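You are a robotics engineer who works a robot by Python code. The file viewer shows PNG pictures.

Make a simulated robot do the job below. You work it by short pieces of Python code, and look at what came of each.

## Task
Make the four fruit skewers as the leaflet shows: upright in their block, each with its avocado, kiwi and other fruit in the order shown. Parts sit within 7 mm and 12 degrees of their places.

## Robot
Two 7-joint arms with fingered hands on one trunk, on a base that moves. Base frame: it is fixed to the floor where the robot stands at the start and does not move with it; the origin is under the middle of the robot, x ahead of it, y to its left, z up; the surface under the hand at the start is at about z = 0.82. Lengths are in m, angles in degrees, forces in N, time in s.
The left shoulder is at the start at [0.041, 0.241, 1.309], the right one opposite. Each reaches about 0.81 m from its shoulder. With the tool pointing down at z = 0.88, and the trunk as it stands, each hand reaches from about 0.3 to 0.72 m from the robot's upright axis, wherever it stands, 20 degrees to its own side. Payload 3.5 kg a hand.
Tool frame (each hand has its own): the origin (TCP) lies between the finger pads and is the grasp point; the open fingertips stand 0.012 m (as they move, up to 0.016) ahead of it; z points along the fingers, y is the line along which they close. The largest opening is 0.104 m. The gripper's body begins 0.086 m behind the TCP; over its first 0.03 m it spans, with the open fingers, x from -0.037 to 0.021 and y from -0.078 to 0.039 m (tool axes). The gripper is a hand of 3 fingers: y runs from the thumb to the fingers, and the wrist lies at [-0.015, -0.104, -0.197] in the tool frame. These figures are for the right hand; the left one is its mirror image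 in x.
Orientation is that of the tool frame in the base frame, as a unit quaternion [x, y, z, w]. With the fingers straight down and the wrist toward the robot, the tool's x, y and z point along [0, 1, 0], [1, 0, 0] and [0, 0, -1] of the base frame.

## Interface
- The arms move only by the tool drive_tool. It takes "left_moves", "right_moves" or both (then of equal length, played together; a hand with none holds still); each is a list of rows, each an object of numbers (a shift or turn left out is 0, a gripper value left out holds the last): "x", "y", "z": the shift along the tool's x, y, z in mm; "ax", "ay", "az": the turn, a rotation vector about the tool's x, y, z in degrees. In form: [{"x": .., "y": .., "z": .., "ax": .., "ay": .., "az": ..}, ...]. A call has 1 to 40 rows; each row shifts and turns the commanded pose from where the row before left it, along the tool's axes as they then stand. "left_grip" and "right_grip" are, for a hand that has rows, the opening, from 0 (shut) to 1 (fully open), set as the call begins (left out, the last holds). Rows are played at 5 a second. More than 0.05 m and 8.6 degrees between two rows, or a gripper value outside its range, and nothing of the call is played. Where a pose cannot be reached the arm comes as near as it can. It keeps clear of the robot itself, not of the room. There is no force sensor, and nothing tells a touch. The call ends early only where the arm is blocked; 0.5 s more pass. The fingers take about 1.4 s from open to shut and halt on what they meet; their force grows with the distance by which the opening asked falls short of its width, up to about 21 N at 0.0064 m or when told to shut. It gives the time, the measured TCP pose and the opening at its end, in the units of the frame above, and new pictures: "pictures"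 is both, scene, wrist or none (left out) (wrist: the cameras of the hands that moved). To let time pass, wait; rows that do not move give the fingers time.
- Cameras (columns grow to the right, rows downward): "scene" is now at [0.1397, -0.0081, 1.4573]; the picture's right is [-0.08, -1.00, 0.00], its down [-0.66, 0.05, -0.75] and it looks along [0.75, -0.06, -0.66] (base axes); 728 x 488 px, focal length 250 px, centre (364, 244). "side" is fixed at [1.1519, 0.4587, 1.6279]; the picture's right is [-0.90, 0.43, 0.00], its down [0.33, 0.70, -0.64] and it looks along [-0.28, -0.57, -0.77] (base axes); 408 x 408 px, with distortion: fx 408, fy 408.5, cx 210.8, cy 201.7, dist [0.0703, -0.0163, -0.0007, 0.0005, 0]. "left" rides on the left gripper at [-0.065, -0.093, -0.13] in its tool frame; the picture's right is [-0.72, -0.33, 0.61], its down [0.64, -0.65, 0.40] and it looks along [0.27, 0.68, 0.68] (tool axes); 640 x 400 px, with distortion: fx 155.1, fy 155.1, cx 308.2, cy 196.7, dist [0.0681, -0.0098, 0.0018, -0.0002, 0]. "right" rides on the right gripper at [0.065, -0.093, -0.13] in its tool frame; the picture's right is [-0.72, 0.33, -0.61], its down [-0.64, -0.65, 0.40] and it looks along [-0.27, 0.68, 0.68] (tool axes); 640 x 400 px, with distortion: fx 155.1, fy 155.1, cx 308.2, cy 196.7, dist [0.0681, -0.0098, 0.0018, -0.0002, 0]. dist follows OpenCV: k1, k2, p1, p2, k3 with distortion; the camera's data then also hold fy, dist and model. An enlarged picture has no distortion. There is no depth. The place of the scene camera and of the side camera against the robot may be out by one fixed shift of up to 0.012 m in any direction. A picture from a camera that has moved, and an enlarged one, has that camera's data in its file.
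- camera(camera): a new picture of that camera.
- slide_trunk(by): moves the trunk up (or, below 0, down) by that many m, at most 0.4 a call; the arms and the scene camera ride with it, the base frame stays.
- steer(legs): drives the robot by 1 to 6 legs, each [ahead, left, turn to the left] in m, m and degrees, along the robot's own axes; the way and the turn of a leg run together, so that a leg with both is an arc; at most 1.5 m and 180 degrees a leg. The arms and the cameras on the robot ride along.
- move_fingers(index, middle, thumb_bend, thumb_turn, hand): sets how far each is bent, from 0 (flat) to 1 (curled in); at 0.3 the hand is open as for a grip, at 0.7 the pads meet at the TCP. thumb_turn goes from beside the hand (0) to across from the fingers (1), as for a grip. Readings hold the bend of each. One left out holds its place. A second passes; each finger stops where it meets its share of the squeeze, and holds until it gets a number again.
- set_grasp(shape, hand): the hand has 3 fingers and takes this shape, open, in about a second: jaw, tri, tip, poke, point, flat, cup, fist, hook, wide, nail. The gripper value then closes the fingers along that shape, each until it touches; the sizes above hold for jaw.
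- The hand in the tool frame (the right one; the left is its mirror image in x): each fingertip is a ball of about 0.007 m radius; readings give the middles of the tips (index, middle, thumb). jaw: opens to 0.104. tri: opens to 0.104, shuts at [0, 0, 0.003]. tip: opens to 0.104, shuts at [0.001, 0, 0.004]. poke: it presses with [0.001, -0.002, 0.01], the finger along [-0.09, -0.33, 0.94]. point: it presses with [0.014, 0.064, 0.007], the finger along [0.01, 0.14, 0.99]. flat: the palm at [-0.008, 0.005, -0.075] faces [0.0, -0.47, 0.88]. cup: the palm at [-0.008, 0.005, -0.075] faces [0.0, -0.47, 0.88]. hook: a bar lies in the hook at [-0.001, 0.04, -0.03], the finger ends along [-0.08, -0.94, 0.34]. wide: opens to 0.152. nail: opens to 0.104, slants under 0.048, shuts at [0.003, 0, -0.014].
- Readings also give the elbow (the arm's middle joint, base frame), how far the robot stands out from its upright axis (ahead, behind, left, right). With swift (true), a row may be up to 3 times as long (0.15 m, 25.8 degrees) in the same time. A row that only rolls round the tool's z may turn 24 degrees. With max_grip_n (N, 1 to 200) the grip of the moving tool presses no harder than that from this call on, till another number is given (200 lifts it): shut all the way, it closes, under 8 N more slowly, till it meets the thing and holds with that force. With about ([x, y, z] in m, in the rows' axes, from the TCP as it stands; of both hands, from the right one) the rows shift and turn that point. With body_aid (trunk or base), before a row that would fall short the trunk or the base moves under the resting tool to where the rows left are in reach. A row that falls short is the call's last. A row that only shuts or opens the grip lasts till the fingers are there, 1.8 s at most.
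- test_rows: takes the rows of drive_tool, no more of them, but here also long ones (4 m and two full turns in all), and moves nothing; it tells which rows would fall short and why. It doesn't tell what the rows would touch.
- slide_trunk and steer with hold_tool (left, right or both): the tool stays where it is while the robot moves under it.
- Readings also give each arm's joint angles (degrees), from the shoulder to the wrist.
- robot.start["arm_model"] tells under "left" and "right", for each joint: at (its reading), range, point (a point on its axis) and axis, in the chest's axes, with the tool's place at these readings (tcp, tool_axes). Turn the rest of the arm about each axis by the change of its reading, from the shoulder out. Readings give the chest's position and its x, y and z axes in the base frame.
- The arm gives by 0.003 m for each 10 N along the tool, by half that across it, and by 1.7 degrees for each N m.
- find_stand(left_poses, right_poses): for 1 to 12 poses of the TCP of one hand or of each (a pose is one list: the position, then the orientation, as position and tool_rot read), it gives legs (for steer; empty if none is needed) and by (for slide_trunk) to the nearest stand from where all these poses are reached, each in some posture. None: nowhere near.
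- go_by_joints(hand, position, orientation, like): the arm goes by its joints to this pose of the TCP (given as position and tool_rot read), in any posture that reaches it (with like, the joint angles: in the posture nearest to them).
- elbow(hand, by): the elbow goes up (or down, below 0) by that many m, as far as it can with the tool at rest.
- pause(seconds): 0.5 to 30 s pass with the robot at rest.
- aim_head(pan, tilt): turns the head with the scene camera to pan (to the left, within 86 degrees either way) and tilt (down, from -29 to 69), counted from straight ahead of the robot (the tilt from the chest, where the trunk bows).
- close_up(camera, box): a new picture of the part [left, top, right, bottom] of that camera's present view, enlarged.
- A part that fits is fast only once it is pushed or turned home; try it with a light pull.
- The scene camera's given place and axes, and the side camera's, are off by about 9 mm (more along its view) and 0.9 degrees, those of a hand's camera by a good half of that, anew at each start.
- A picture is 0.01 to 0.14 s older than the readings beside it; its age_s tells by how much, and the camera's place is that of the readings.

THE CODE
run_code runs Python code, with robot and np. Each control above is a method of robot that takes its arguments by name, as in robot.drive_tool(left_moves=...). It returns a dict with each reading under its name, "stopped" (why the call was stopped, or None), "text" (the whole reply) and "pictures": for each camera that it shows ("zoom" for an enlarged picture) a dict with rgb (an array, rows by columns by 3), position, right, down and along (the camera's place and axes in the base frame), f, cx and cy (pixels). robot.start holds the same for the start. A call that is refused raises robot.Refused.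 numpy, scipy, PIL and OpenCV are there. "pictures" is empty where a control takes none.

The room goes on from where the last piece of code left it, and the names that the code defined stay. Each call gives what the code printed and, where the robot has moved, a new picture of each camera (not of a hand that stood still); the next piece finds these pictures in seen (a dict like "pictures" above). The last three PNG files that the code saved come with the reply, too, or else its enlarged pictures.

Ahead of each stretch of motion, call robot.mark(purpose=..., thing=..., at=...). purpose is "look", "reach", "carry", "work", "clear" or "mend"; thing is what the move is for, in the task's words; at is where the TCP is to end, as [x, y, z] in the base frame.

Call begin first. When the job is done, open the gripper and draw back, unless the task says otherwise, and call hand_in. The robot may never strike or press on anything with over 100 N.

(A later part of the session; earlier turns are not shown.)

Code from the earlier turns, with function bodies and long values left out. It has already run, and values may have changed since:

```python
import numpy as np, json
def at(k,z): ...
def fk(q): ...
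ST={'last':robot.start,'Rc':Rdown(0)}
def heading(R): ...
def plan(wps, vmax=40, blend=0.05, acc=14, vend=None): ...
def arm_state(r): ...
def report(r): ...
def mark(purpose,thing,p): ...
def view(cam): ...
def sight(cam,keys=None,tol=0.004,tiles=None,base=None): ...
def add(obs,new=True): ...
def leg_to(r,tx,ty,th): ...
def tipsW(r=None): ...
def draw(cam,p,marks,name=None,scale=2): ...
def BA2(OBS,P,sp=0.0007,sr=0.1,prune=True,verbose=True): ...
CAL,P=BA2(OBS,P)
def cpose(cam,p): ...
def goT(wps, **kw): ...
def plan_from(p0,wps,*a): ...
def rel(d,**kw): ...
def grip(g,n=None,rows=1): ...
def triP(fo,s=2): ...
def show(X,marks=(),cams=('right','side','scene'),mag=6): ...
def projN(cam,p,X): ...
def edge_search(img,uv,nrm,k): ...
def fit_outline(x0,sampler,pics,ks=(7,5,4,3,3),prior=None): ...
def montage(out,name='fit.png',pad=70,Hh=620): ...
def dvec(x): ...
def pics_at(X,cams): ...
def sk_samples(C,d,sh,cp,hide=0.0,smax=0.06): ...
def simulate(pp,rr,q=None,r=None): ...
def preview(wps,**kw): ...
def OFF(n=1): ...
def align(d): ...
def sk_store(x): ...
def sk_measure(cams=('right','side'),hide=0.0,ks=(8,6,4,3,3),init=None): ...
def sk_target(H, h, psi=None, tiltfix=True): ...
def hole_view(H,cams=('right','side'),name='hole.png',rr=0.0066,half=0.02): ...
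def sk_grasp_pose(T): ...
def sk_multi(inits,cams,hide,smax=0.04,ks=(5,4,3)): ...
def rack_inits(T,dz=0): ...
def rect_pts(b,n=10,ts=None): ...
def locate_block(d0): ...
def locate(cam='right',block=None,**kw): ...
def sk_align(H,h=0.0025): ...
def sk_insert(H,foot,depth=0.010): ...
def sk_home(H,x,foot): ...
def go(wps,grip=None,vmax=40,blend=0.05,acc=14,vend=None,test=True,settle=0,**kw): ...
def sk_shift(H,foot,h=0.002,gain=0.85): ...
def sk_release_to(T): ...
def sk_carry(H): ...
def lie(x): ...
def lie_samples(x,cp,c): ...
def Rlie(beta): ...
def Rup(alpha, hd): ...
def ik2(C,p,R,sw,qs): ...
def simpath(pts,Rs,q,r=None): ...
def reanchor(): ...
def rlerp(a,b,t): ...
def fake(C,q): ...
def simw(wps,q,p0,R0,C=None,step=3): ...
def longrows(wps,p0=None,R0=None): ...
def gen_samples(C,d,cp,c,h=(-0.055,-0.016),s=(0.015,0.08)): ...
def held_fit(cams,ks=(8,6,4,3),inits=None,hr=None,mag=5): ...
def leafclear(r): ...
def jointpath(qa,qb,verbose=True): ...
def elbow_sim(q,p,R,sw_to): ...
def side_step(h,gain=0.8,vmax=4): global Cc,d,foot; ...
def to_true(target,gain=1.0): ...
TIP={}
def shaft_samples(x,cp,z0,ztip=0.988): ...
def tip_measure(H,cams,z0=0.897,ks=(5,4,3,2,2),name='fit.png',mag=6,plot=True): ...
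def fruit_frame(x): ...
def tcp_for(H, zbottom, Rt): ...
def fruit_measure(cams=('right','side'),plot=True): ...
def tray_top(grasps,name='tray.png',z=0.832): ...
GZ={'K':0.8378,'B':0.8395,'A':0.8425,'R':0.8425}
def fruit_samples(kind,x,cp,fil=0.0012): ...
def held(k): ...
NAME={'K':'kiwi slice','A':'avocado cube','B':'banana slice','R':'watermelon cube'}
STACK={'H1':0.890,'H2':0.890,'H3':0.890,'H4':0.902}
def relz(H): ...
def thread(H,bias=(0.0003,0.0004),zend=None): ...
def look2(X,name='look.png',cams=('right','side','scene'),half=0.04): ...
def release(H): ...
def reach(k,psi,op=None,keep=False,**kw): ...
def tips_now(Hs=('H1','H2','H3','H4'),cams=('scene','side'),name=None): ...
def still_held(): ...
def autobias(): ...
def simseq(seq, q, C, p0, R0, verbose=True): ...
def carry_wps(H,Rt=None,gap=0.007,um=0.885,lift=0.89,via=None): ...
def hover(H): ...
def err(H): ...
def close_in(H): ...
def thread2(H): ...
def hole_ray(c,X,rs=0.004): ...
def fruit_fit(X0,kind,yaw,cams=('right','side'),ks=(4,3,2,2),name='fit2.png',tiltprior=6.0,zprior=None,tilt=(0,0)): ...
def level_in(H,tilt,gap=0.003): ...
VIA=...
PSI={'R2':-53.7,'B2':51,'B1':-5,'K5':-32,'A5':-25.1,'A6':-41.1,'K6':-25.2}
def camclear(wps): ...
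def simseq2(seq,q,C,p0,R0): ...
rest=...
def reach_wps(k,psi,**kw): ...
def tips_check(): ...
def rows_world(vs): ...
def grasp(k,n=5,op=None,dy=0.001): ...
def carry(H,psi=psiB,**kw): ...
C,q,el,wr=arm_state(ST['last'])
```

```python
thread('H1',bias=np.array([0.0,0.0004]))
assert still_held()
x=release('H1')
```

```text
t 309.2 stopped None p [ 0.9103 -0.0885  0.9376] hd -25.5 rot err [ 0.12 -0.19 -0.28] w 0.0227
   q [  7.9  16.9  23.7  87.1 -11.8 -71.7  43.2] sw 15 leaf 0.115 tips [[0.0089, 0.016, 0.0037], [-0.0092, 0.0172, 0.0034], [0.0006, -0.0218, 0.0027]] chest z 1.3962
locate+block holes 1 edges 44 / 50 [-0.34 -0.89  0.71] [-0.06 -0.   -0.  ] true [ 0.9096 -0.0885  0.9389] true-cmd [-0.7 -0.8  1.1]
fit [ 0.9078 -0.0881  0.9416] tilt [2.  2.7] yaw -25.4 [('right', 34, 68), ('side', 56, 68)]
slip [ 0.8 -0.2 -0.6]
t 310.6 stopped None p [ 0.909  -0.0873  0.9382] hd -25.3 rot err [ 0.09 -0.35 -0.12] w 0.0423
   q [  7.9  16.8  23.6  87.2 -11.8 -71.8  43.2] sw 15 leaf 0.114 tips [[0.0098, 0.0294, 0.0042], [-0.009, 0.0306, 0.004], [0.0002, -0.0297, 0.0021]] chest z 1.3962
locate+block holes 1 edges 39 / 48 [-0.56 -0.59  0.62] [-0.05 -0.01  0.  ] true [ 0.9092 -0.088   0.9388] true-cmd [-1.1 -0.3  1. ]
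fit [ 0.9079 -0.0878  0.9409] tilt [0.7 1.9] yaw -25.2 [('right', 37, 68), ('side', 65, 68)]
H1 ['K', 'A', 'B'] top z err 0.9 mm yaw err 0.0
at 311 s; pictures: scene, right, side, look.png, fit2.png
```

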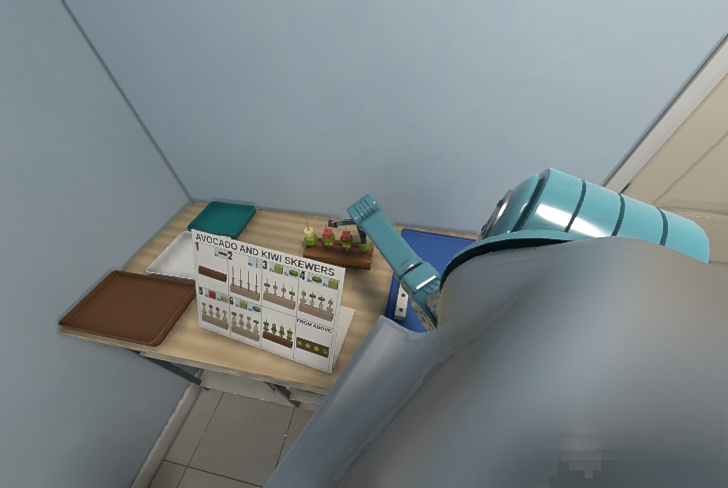

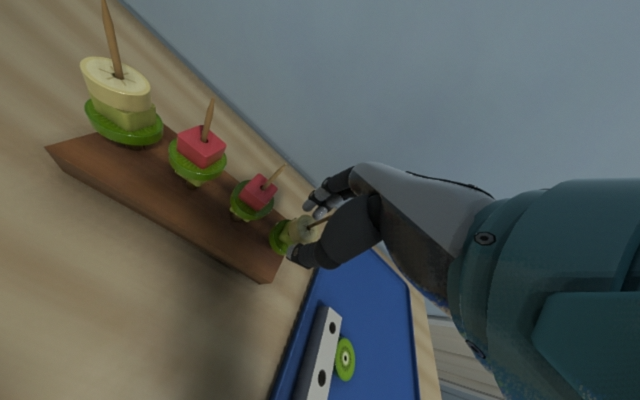

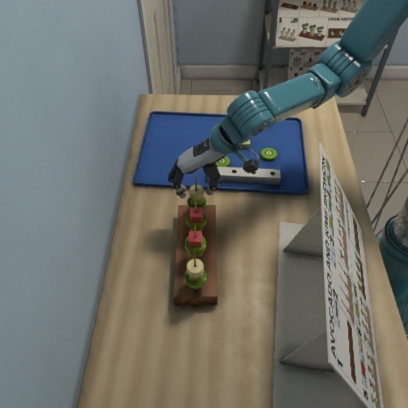

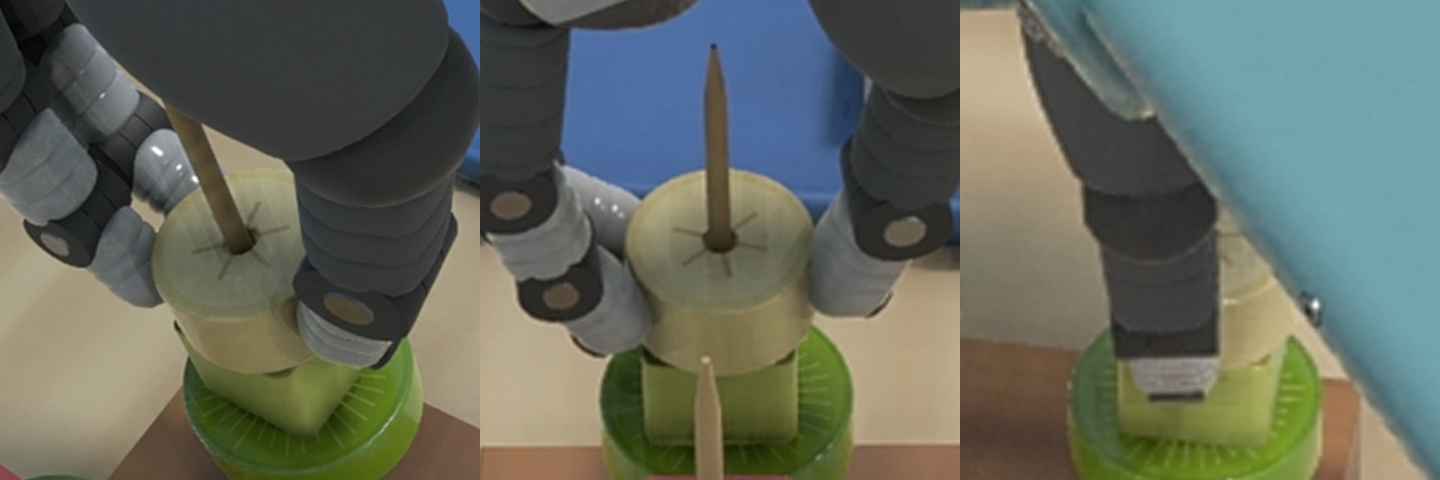

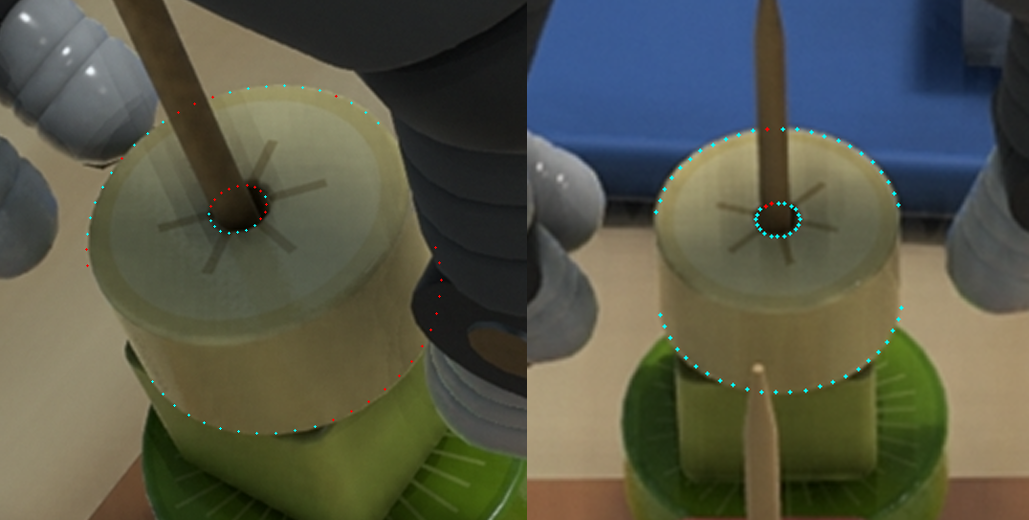

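```python
STACK['H1']+=0.0005; STACK['H4']+=0.0003
mark('reach','kiwi slice',at('K5',GZ['K']))
r=robot.elbow(hand='right',by=0.025); report(r)
reach('K5',PSI['K5'],op=0.54)
GZ['K']=0.8374
grasp('K5',n=4,dy=0.0003)
tips_check()
```

```text
t 311.5 stopped None p [ 0.909  -0.0875  0.938 ] hd -25.4 rot err [ 0.03 -0.26 -0.22] w 0.0424
   q [  3.8  29.4  10.2  87.   -2.5 -73.4  58.1] sw 35 leaf 0.133 tips [[0.0098, 0.0294, 0.0042], [-0.009, 0.0306, 0.004], [0.0002, -0.0297, 0.0021]] chest z 1.3964
end q [-26.  17.  29.  92.  -5. -51.  59.] sw 49 min leaf 0.137 limit margin 26
t 314.5 stopped None p [ 0.7645 -0.2342  0.8681] hd -32.2 rot err [ 0.06 -0.1  -0.2 ] w 0.0543
   q [-28.7  17.6  29.5  99.1  -2.7 -56.9  58.9] sw 50 leaf 0.216 tips [[0.0083, 0.0337, 0.0041], [-0.0086, 0.0351, 0.0039], [-0.0008, -0.036, 0.0027]] chest z 1.3961
locate right 2 [ 0.22 -0.73  0.03] [-0.01  0.01  0.02] max 0.09
   true [ 0.7652 -0.2343  0.8689] true-cmd [-0.   2.9  1.4] rot [-0.12 -0.07 -0.07]
K5 seen by side at [-0. -0.  0.] [0.45 0.89]
t 315.7 stopped None p [ 0.7642 -0.2396  0.8359] hd -32.2 rot err [-0.04 -0.16 -0.2 ] w 0.0543
   q [-26.2  16.9  28.5  91.3  -4.9 -50.9  59.5] sw 50 leaf 0.226 tips [[0.0083, 0.0337, 0.0041], [-0.0086, 0.0351, 0.0039], [-0.0008, -0.036, 0.0027]] chest z 1.3961
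t 316.8 stopped None p [ 0.7641 -0.2395  0.836 ] hd -32.3 rot err [-0.1  -0.06 -0.26] w 0.0368
   q [-26.2  16.9  28.5  91.4  -5.  -50.9  59.6] sw 50 leaf 0.226 tips [[0.0091, 0.0245, 0.0039], [-0.0085, 0.024, 0.0047], [0.0002, -0.0289, 0.0031]] chest z 1.3961
locate right 1 [-0.06 -0.02  0.05] [-0.  0. -0.] max 0.00
   true [ 0.7651 -0.2397  0.8366] true-cmd [-0.6 -0.1 -0. ] rot [-0.15 -0.02 -0.07]
hole [ 0.7631 -0.2364  0.8368] moved [-2.4  0.7  0. ] (np.float64(0.4365797503176268), np.float64(0.8972932092203699))
fit [ 0.7633 -0.2369  0.8363] tilt [-0.5  1.2] yaw -32.1 [('right', 55, 68), ('side', 58, 68)]
in tool [ 1.7 -3.4 -0.2] dyaw -0.0
H1 tip [ 0.9083 -0.0876  0.988 ] off hole [-0.3 -0.2] [('scene', 52, 52), ('side', 52, 52)]
H2 tip [ 0.9358 -0.0295  0.988 ] off hole [-0.   0.2] [('scene', 52, 52), ('side', 52, 52)]
H3 tip [0.9627 0.0281 0.988 ] off hole [-0.3 -0. ] [('scene', 52, 52), ('side', 50, 52)]
H4 tip [0.9897 0.0862 0.988 ] off hole [-0.6  0.2] [('scene', 52, 52), ('side', 43, 52)]
common shift [-0.1 -0.2] each {'H1': array([0., 0.]), 'H2': array([-0. ,  0.3]), 'H3': array([ 0.2, -0. ]), 'H4': array([-0.1, -0. ])}
at 317 s; pictures: scene, right, side, fit2.png
```

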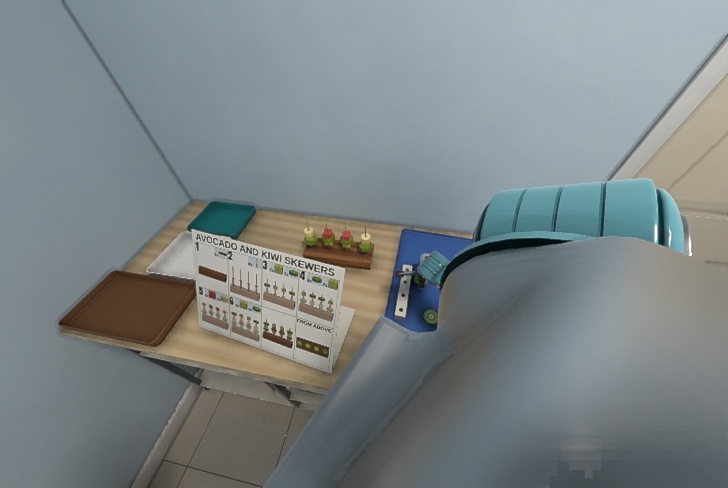

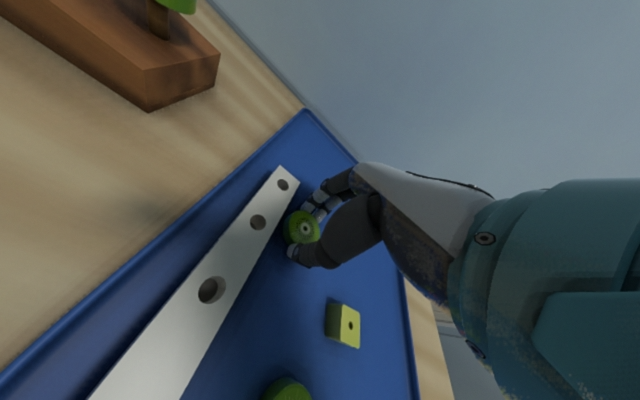

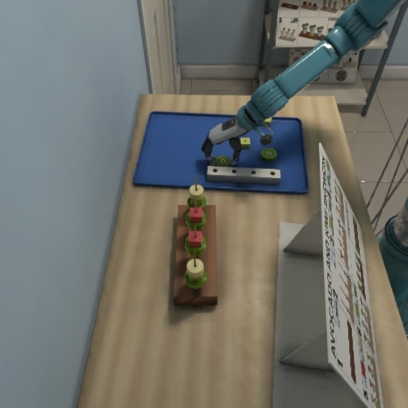

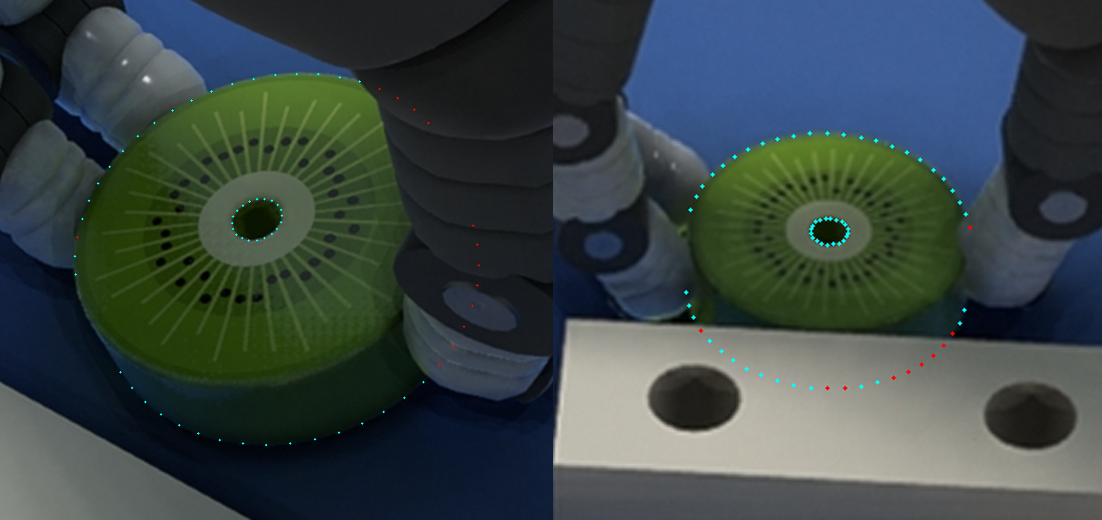

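```python
carry('H4',gap=0.009,lift=0.90)
```

```text
end q [ 44.  18.  -9.  43. -14. -66.  66.] sw 22 min leaf 0.104 limit margin 25
t 320.4 stopped None p [0.9911 0.0825 1.0082] hd -25.3 rot err [-0.1  -0.06 -0.12] w 0.0353
   q [ 42.   19.9  -6.   56.5 -12.7 -77.7  60.4] sw 20 leaf 0.118 tips [[0.0091, 0.0245, 0.0039], [-0.0085, 0.024, 0.0047], [-0.0003, -0.0275, 0.0029]] chest z 1.3959
locate+block holes 0 edges 49 / 57 [ 0.1  -1.1   1.29] [-0.01 -0.02 -0.06] true [0.9917 0.0813 1.0085] true-cmd [-0.3 -2.4 -0.6]
{'right': (np.float64(0.54), np.float64(0.87)), 'side': (np.float64(0.61), np.float64(0.94))}
hole [0.9905 0.0832 1.0072] [0.12, 0.12] in tool [ 1.23 -1.89  1.28] was [ 1.72 -3.43 -0.23]
fit [0.9906 0.0832 1.0073] tilt [-0.8  0.5] yaw -25.3 [('right', 53, 68), ('side', 63, 68)]
underside hole [0.9907 0.0833 0.9946] tip-bot [-0.9  3.1 -6.6] tip-top [-0.7  3.2]
at 320 s; pictures: scene, right, side, fit2.png
```

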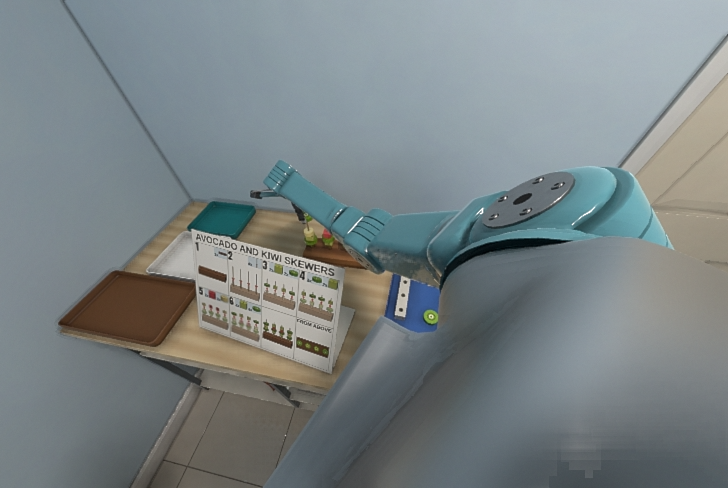

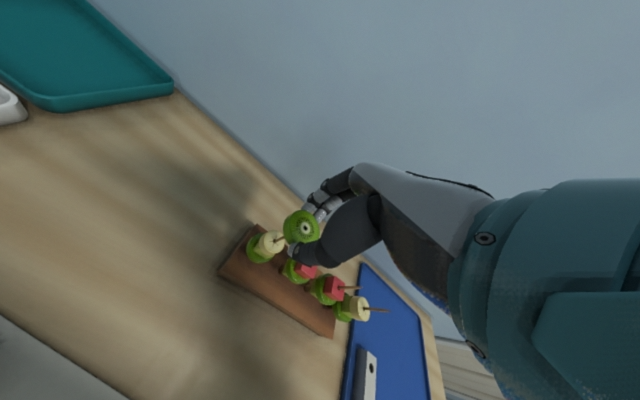

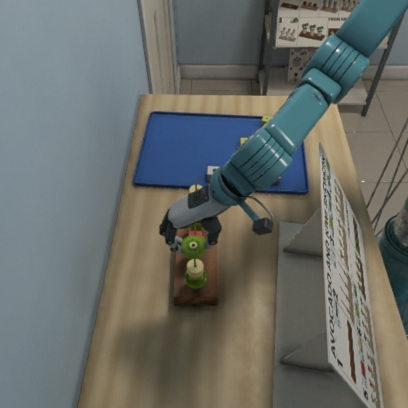

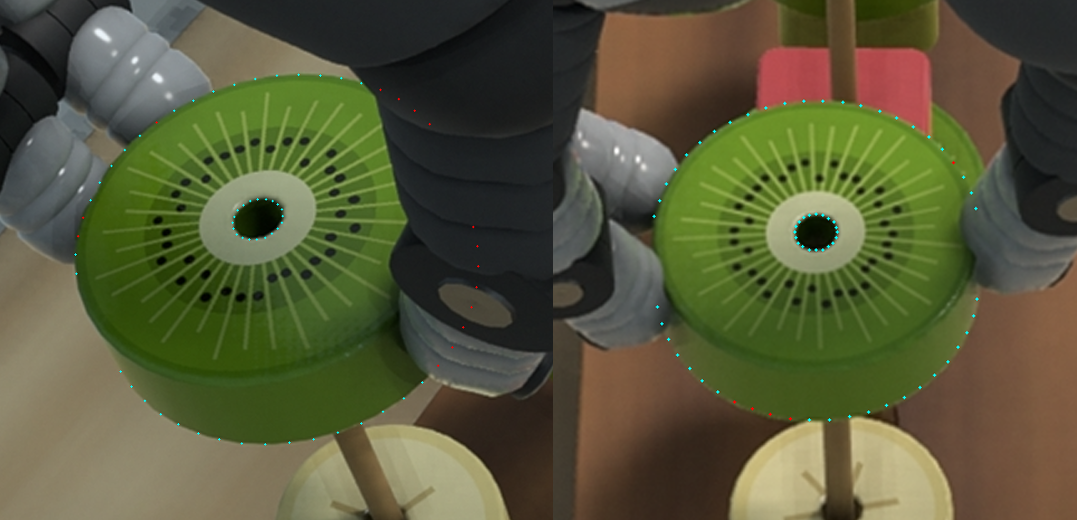

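```python
def close_in(H,g=0.72):
    d=err(H)*g; dz=ST['bot'][2]-0.988-0.0028
    mark('carry',NAME[ST['kind']],at(H,relz(H)))
    go([(ST['pc']+np.r_[d,-dz],ST['Rc'])],vmax=5,acc=5); hover(H)
close_in('H4')
assert np.linalg.norm(err('H4'))<0.0016
thread2('H4')
assert still_held()
x=release('H4')
```

```text
t 321.1 stopped None p [0.9904 0.0848 1.0039] hd -25.2 rot err [ 0.22 -0.13  0.04] w 0.0353
   q [ 42.1  19.5  -6.2  55.6 -13.  -76.9  60.9] sw 20 leaf 0.116 tips [[0.0091, 0.0245, 0.0039], [-0.0085, 0.024, 0.0047], [-0.0003, -0.0275, 0.0029]] chest z 1.3959
locate+block holes 0 edges 46 / 54 [-0.25 -1.41  0.14] [-0.01  0.01 -0.04] true [0.9913 0.0838 1.0048] true-cmd [-0.1 -2.2 -0.4]
{'right': (np.float64(0.55), np.float64(0.9)), 'side': (np.float64(0.62), np.float64(0.94))}
hole [0.9902 0.0856 1.0034] [0.14, 0.14] in tool [ 1.18 -1.8   1.4 ] was [ 1.23 -1.89  1.28]
fit [0.9903 0.0857 1.0035] tilt [-1.1  0.6] yaw -25.3 [('right', 48, 68), ('side', 61, 68)]
underside hole [0.9905 0.0857 0.9908] tip-bot [-0.6  0.7 -2.8] tip-top [-0.4  0.8]
t 323.0 stopped None p [0.9907 0.0857 0.9556] hd -25.3 rot err [ 0.25  0.03 -0.12] w 0.0353
   q [ 43.6  17.8  -7.2  43.4 -15.1 -67.   65.1] sw 20 leaf 0.105 tips [[0.0091, 0.0245, 0.0039], [-0.0085, 0.024, 0.0047], [-0.0003, -0.0275, 0.0029]] chest z 1.3959
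locate+block holes 0 edges 44 / 51 [-2.2  -0.49  1.59] [ 0.   -0.03  0.01] true [0.9919 0.0851 0.9565] true-cmd [ 0.7 -1.2  0.6]
fit [0.9909 0.0872 0.9554] tilt [-0.3  0.6] yaw -25.4 [('right', 43, 68), ('side', 60, 68)]
slip [ 0.2  0.  -0.3]
t 324.4 stopped None p [0.9908 0.0858 0.9559] hd -25.3 rot err [ 0.22 -0.13 -0.12] w 0.0525
   q [ 43.6  17.8  -7.2  43.5 -15.1 -67.1  65.1] sw 20 leaf 0.105 tips [[0.0089, 0.0346, 0.0048], [-0.0092, 0.0336, 0.0044], [0.0001, -0.0339, 0.0026]] chest z 1.3959
locate+block holes 0 edges 42 / 49 [-2.14 -0.49  1.53] [-0.   -0.01  0.01] true [0.9921 0.0853 0.9567] true-cmd [ 0.9 -1.1  0.7]
fit [0.9903 0.0869 0.9533] tilt [-0.1  1.2] yaw -25.2 [('right', 49, 68), ('side', 66, 68)]
H4 ['K', 'A', 'B', 'K'] top z err 0.4 mm yaw err -0.0
at 324 s; pictures: scene, right, side, look.png, fit2.png
```

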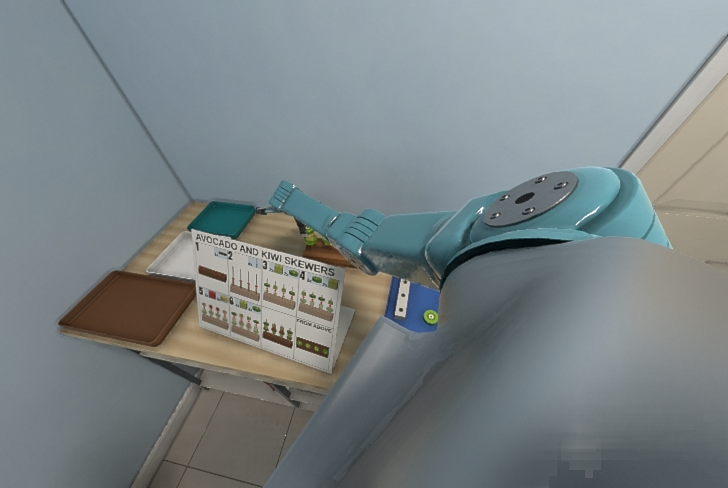

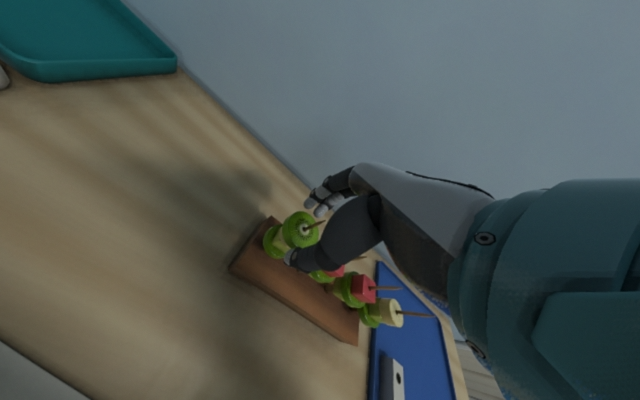

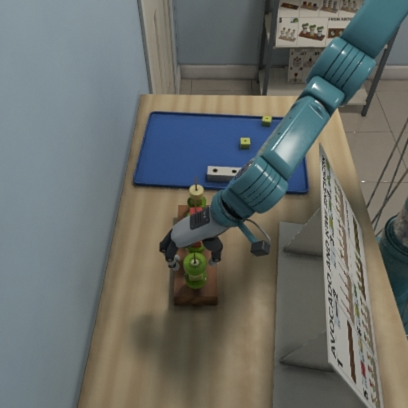

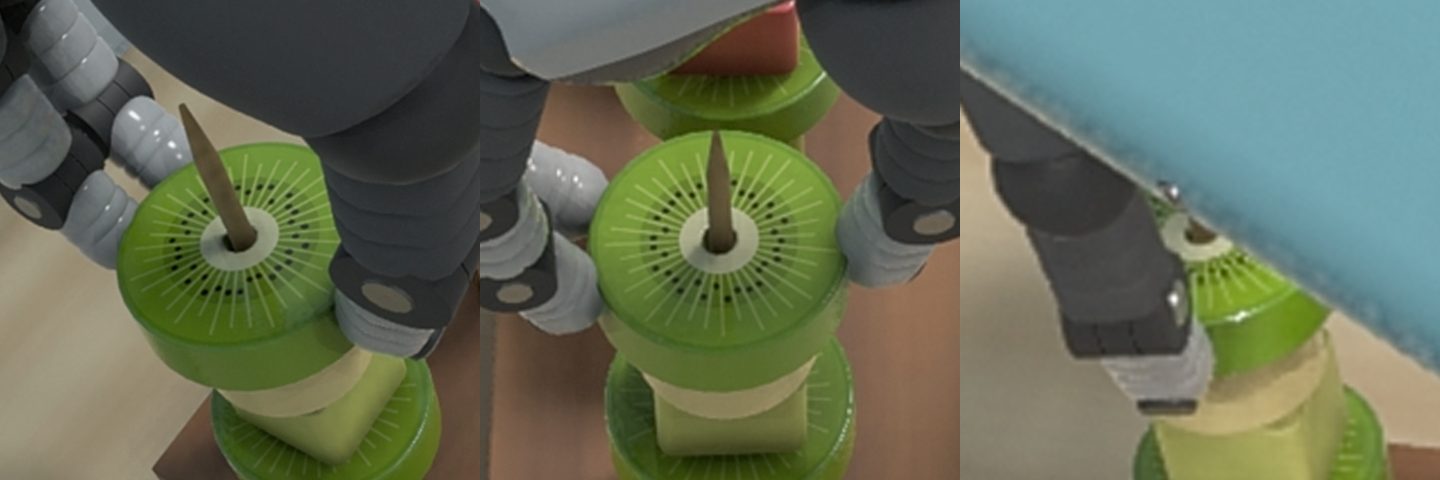

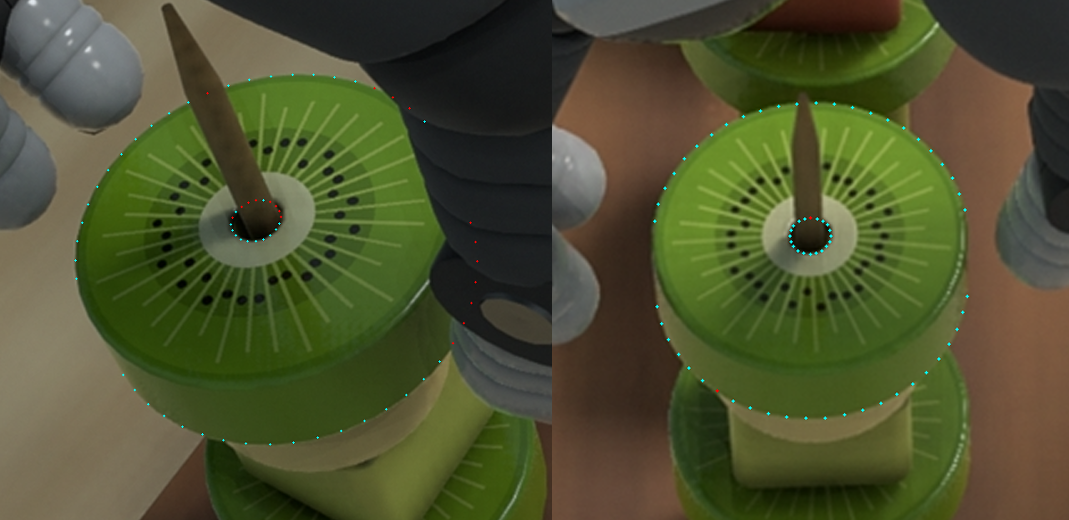

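```python
reach('K6',PSI['K6'],op=0.55,via=VIA['K6'])
grasp('K6',n=4,dy=0.0006)
assert abs(ST['hole'][0])<0.003 and ST['last']['right_width']>0.033
tips_check()
carry('H1',via=VIA['K6'],gap=0.009)
```

```text
end q [-43.  -1.  27. 108. -13. -42.  56.] sw 61 min leaf 0.106 limit margin 18
t 328.7 stopped None p [ 0.6342 -0.2084  0.8654] hd -25.3 rot err [ 0.22 -0.13 -0.12] w 0.0566
   q [-51.4  13.5  17.7 115.2 -15.4 -50.   76.1] sw 81 leaf 0.255 tips [[0.0092, 0.0352, 0.0051], [-0.0096, 0.0357, 0.0033], [-0.0006, -0.0373, 0.0037]] chest z 1.3966
locate right 2 [ 0.42 -0.55  1.78] [-0.03 -0.    0.02] max 0.06
   true [ 0.6356 -0.2089  0.8669] true-cmd [ 1.3 -0.1 -0.2] rot [ 0.15 -0.31 -0.13]
K6 seen by side at [0.  0.1 0. ] [0.39 0.84]
t 329.9 stopped None p [ 0.6327 -0.2078  0.8367] hd -25.2 rot err [ 0.12 -0.19  0.04] w 0.057
   q [-48.   11.7  16.7 108.3 -18.6 -45.8  76.8] sw 79 leaf 0.256 tips [[0.0092, 0.0352, 0.0051], [-0.0096, 0.0357, 0.0033], [-0.0006, -0.0373, 0.0037]] chest z 1.3967
t 330.9 stopped None p [ 0.6331 -0.2075  0.837 ] hd -25.3 rot err [ 0.32 -0.07 -0.12] w 0.0362
   q [-48.   11.8  16.7 108.3 -18.3 -45.8  76.8] sw 79 leaf 0.256 tips [[0.01, 0.0239, 0.0057], [-0.0089, 0.0251, 0.0033], [-0.0001, -0.0297, 0.0041]] chest z 1.3967
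locate right 1 [ 0.28 -0.31  0.7 ] [-0.01 -0.    0.01] max 0.02
   true [ 0.6346 -0.2084  0.8377] true-cmd [ 0.8  0.5 -0.4] rot [ 0.14 -0.25 -0.21]
hole [ 0.632  -0.2068  0.8368] moved [-2.6  2.   0. ] (np.float64(0.38289815201809557), np.float64(0.8957176559940144))
fit [ 0.6319 -0.2067  0.837 ] tilt [-0.3  1. ] yaw -25.4 [('right', 53, 68), ('side', 66, 68)]
in tool [ 0.3 -3.1  0.9] dyaw -0.0
H1 tip [ 0.908  -0.0884  0.988 ] off hole [-0.7 -1. ] [('scene', 52, 52), ('side', 52, 52)]
H2 tip [ 0.9354 -0.0303  0.988 ] off hole [-0.4 -0.6] [('scene', 52, 52), ('side', 52, 52)]
H3 tip [0.9623 0.0272 0.988 ] off hole [-0.7 -0.9] [('scene', 52, 52), ('side', 52, 52)]
H4 tip [0.9899 0.0855 0.988 ] off hole [-0.4 -0.4] [('scene', 48, 52), ('side', 39, 52)]
common shift [-0.4 -1. ] each {'H1': array([-0.1, -0. ]), 'H2': array([-0.1,  0.2]), 'H3': array([ 0.1, -0.2]), 'H4': array([0.4, 0. ])}
end q [  3.  42.  -1.  89.   8. -75.  69.] sw 52 min leaf 0.151 limit margin 13
t 334.0 stopped None p [ 0.9101 -0.0834  1.0082] hd -25.3 rot err [ 0.16 -0.04 -0.12] w 0.0343
   q [  3.3  44.6   2.4  97.7  10.9 -84.6  67.5] sw 51 leaf 0.177 tips [[0.0088, 0.0218, 0.0038], [-0.0088, 0.0236, 0.0044], [-0.0004, -0.029, 0.0032]] chest z 1.3967
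locate+block holes 0 edges 48 / 52 [-0.13 -1.32 -0.93] [-0.01  0.    0.02] true [ 0.9106 -0.0849  1.0099] true-cmd [-0.3  3.9 -0.2]
{'right': (np.float64(0.55), np.float64(0.88)), 'side': (np.float64(0.54), np.float64(0.88))}
hole [ 0.9075 -0.0827  1.0095] [0.03, 0.03] in tool [ 0.62 -3.74  0.43] was [ 0.34 -3.12  0.86]
fit [ 0.9075 -0.0827  1.0096] tilt [0.2 1.1] yaw -25.3 [('right', 50, 68), ('side', 68, 68)]
underside hole [ 0.9074 -0.0827  0.9969] tip-bot [ 0.9 -4.7 -8.9] tip-top [ 0.9 -4.8]
at 334 s; pictures: scene, right, side, fit2.png
```

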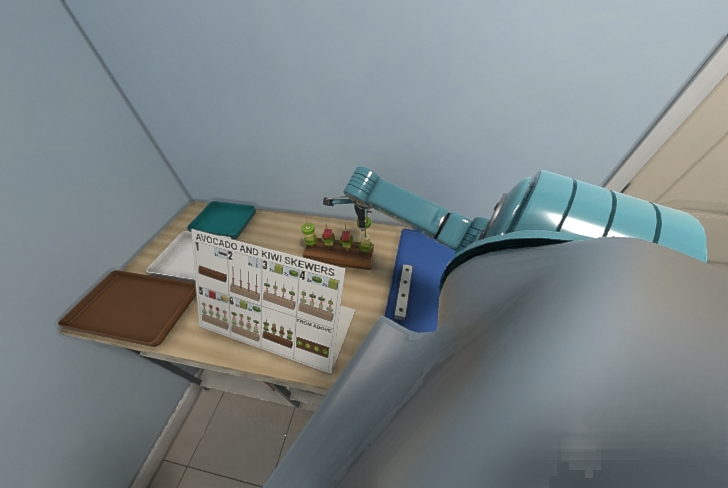

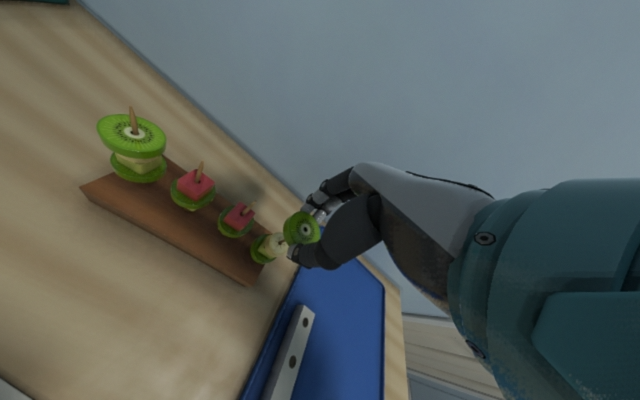

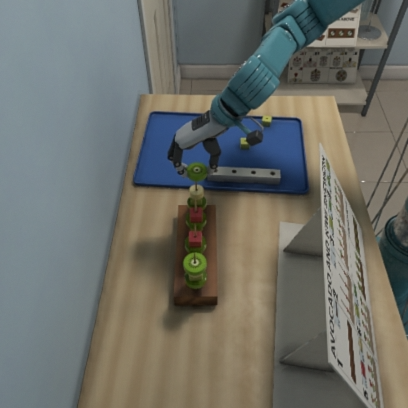

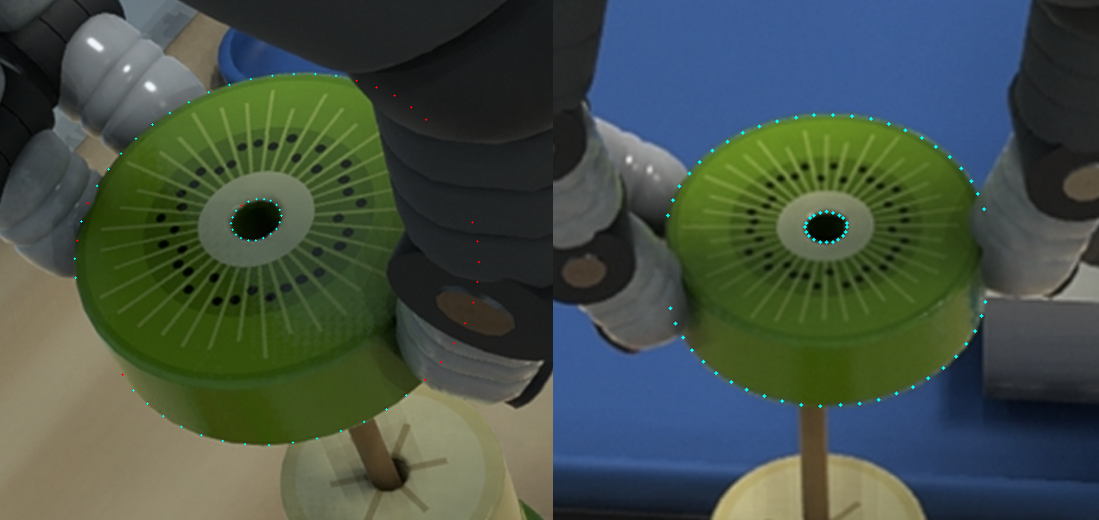

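```python
t,o=tip_measure('H1',('right','side'),z0=0.947); print(TIP['H1'])
assert np.linalg.norm(t-TIP['H1'])<0.0012
close_in('H1',g=0.82)
assert np.linalg.norm(err('H1'))<0.0016
thread2('H1')
assert still_held()
x=release('H1')
```

```text
H1 tip [ 0.9082 -0.0879  0.988 ] off hole [-0.5 -0.4] [('right', 23, 52), ('side', 46, 52)]
[ 0.9084 -0.0875  0.988 ]
t 334.9 stopped None p [ 0.9127 -0.091   1.0034] hd -25.3 rot err [ 0.22 -0.13 -0.12] w 0.0346
   q [  2.4  44.7   3.1  96.6  11.1 -82.9  67.3] sw 52 leaf 0.178 tips [[0.0088, 0.0218, 0.0038], [-0.0088, 0.0236, 0.0044], [-0.0004, -0.029, 0.0032]] chest z 1.3967
locate+block holes 0 edges 52 / 56 [ 0.06 -1.25  0.11] [-0.01 -0.01  0.11] true [ 0.9126 -0.0916  1.0043] true-cmd [1.  1.1 0.2]
{'right': (np.float64(0.55), np.float64(0.85)), 'side': (np.float64(0.54), np.float64(0.87))}
hole [ 0.9096 -0.0895  1.0038] [0.01, 0.01] in tool [ 0.62 -3.63  0.51] was [ 0.62 -3.74  0.43]
fit [ 0.9096 -0.0895  1.0039] tilt [0.1 0.2] yaw -25.3 [('right', 52, 68), ('side', 67, 68)]
underside hole [ 0.9095 -0.0893  0.9912] tip-bot [-1.2  1.9 -3.2] tip-top [-1.2  2. ]
Traceback (most recent call last):
  File "code150", line 4, in <module>
    assert np.linalg.norm(err('H1'))<0.0016
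           ^^^^^^^^^^^^^^^^^^^^^^^^^^^^^^^^
AssertionError
at 335 s; pictures: scene, right, side, fit2.png
```

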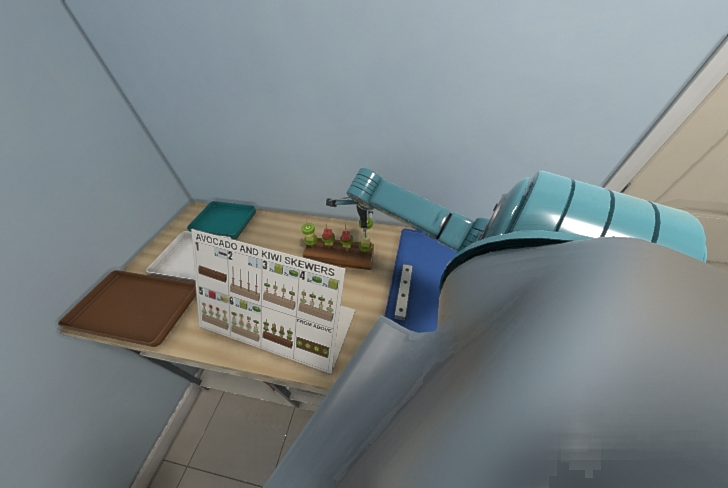

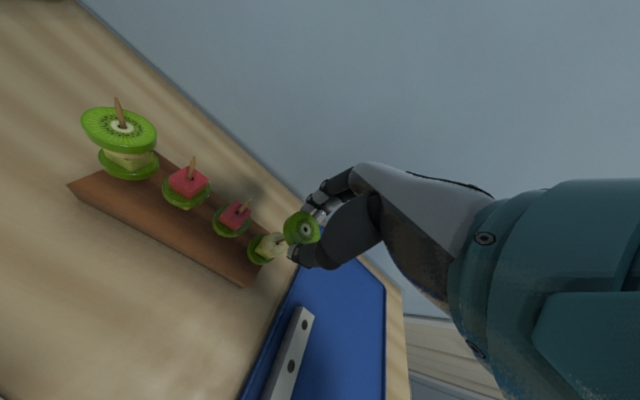

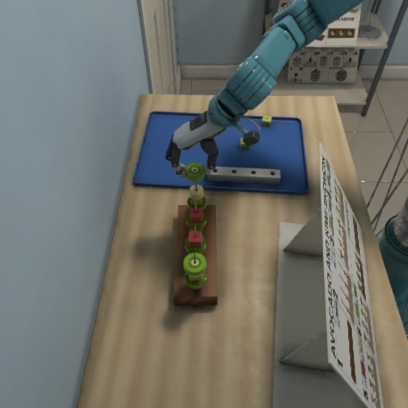

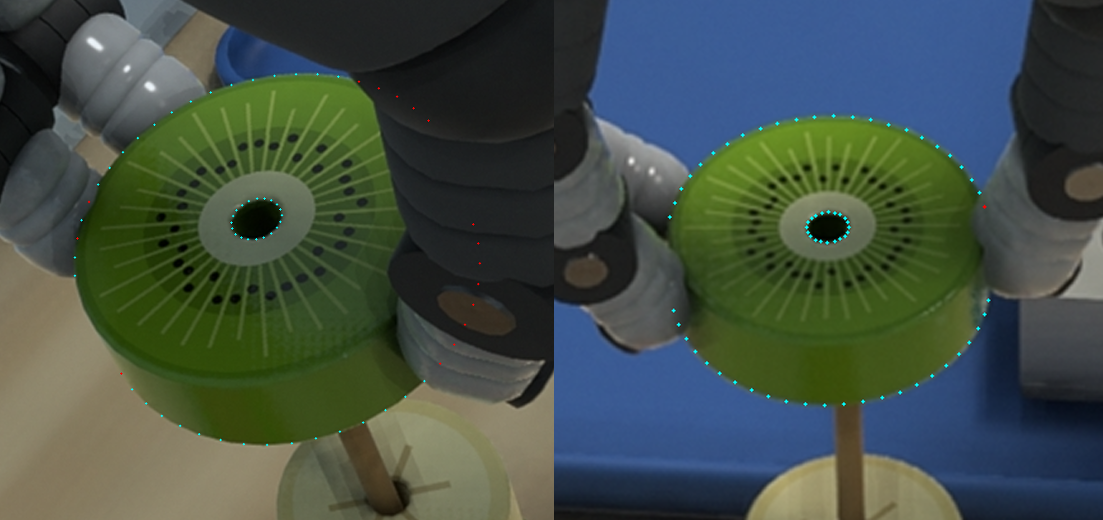

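```python
TIP['H1']=np.array([0.9083,-0.0877,0.988])
d=err('H1')*0.55
rows,tot=rows_world([np.r_[d,-0.0008]]); r=robot.drive_tool(right_moves=rows); ST['pc']=ST['pc']+tot; report(r); hover('H1')
assert np.linalg.norm(err('H1'))<0.0014
thread('H1',bias=-0.55*err('H1'))
assert still_held()
x=release('H1')
```

```text
t 335.3 stopped None p [ 0.9111 -0.0912  1.0005] hd -25.2 rot err [ 0.16 -0.04  0.04] w 0.0346
   q [  2.5  44.6   2.9  96.6  10.9 -82.9  67.4] sw 52 leaf 0.177 tips [[0.0088, 0.0218, 0.0038], [-0.0088, 0.0236, 0.0044], [-0.0004, -0.029, 0.0032]] chest z 1.3967
locate+block holes 0 edges 50 / 53 [-1.09 -0.68  1.35] [-0.02 -0.    0.08] true [ 0.9118 -0.0906  1.003 ] true-cmd [ 0.8  1.2 -0.3]
{'right': (np.float64(0.55), np.float64(0.86)), 'side': (np.float64(0.53), np.float64(0.87))}
hole [ 0.9088 -0.0885  1.0025] [0.03, 0.03] in tool [ 0.57 -3.61  0.53] was [ 0.62 -3.63  0.51]
fit [ 0.9088 -0.0885  1.0026] tilt [0.2 0.4] yaw -25.3 [('right', 51, 68), ('side', 67, 68)]
underside hole [ 0.9087 -0.0884  0.9899] tip-bot [-0.4  0.7 -1.9] tip-top [-0.5  0.8]
t 337.2 stopped None p [ 0.9109 -0.0896  0.9531] hd -25.3 rot err [ 0.22 -0.13 -0.12] w 0.0346
   q [  2.6  41.1   0.3  89.1   7.  -75.2  68.6] sw 51 leaf 0.152 tips [[0.0088, 0.0218, 0.0038], [-0.0088, 0.0236, 0.0044], [-0.0004, -0.029, 0.0032]] chest z 1.3967
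locate+block holes 0 edges 46 / 50 [ 0.3  -0.88  1.16] [-0.03 -0.01  0.03] true [ 0.9123 -0.0909  0.9541] true-cmd [ 1.5  0.4 -1. ]
fit [ 0.9092 -0.0889  0.9537] tilt [-0.1  0.2] yaw -25.3 [('right', 40, 68), ('side', 64, 68)]
slip [ 0.  -0.  -0.2]
t 338.4 stopped None p [ 0.9108 -0.0897  0.9532] hd -25.3 rot err [ 0.22 -0.13 -0.12] w 0.054
   q [  2.6  41.1   0.3  89.2   7.  -75.2  68.6] sw 51 leaf 0.152 tips [[0.0093, 0.0354, 0.0035], [-0.009, 0.0332, 0.0035], [0.0001, -0.0361, 0.0027]] chest z 1.3967
locate+block holes 0 edges 45 / 49 [ 0.2  -0.8   1.22] [-0.03 -0.01  0.02] true [ 0.9122 -0.091   0.9542] true-cmd [ 1.3  0.3 -0.9]
fit [ 0.9088 -0.0884  0.9536] tilt [-0.2  0.7] yaw -25.2 [('right', 46, 68), ('side', 66, 68)]
H1 ['K', 'A', 'B', 'K'] top z err 0.5 mm yaw err -0.0
at 338 s; pictures: scene, right, side, look.png, fit2.png
```

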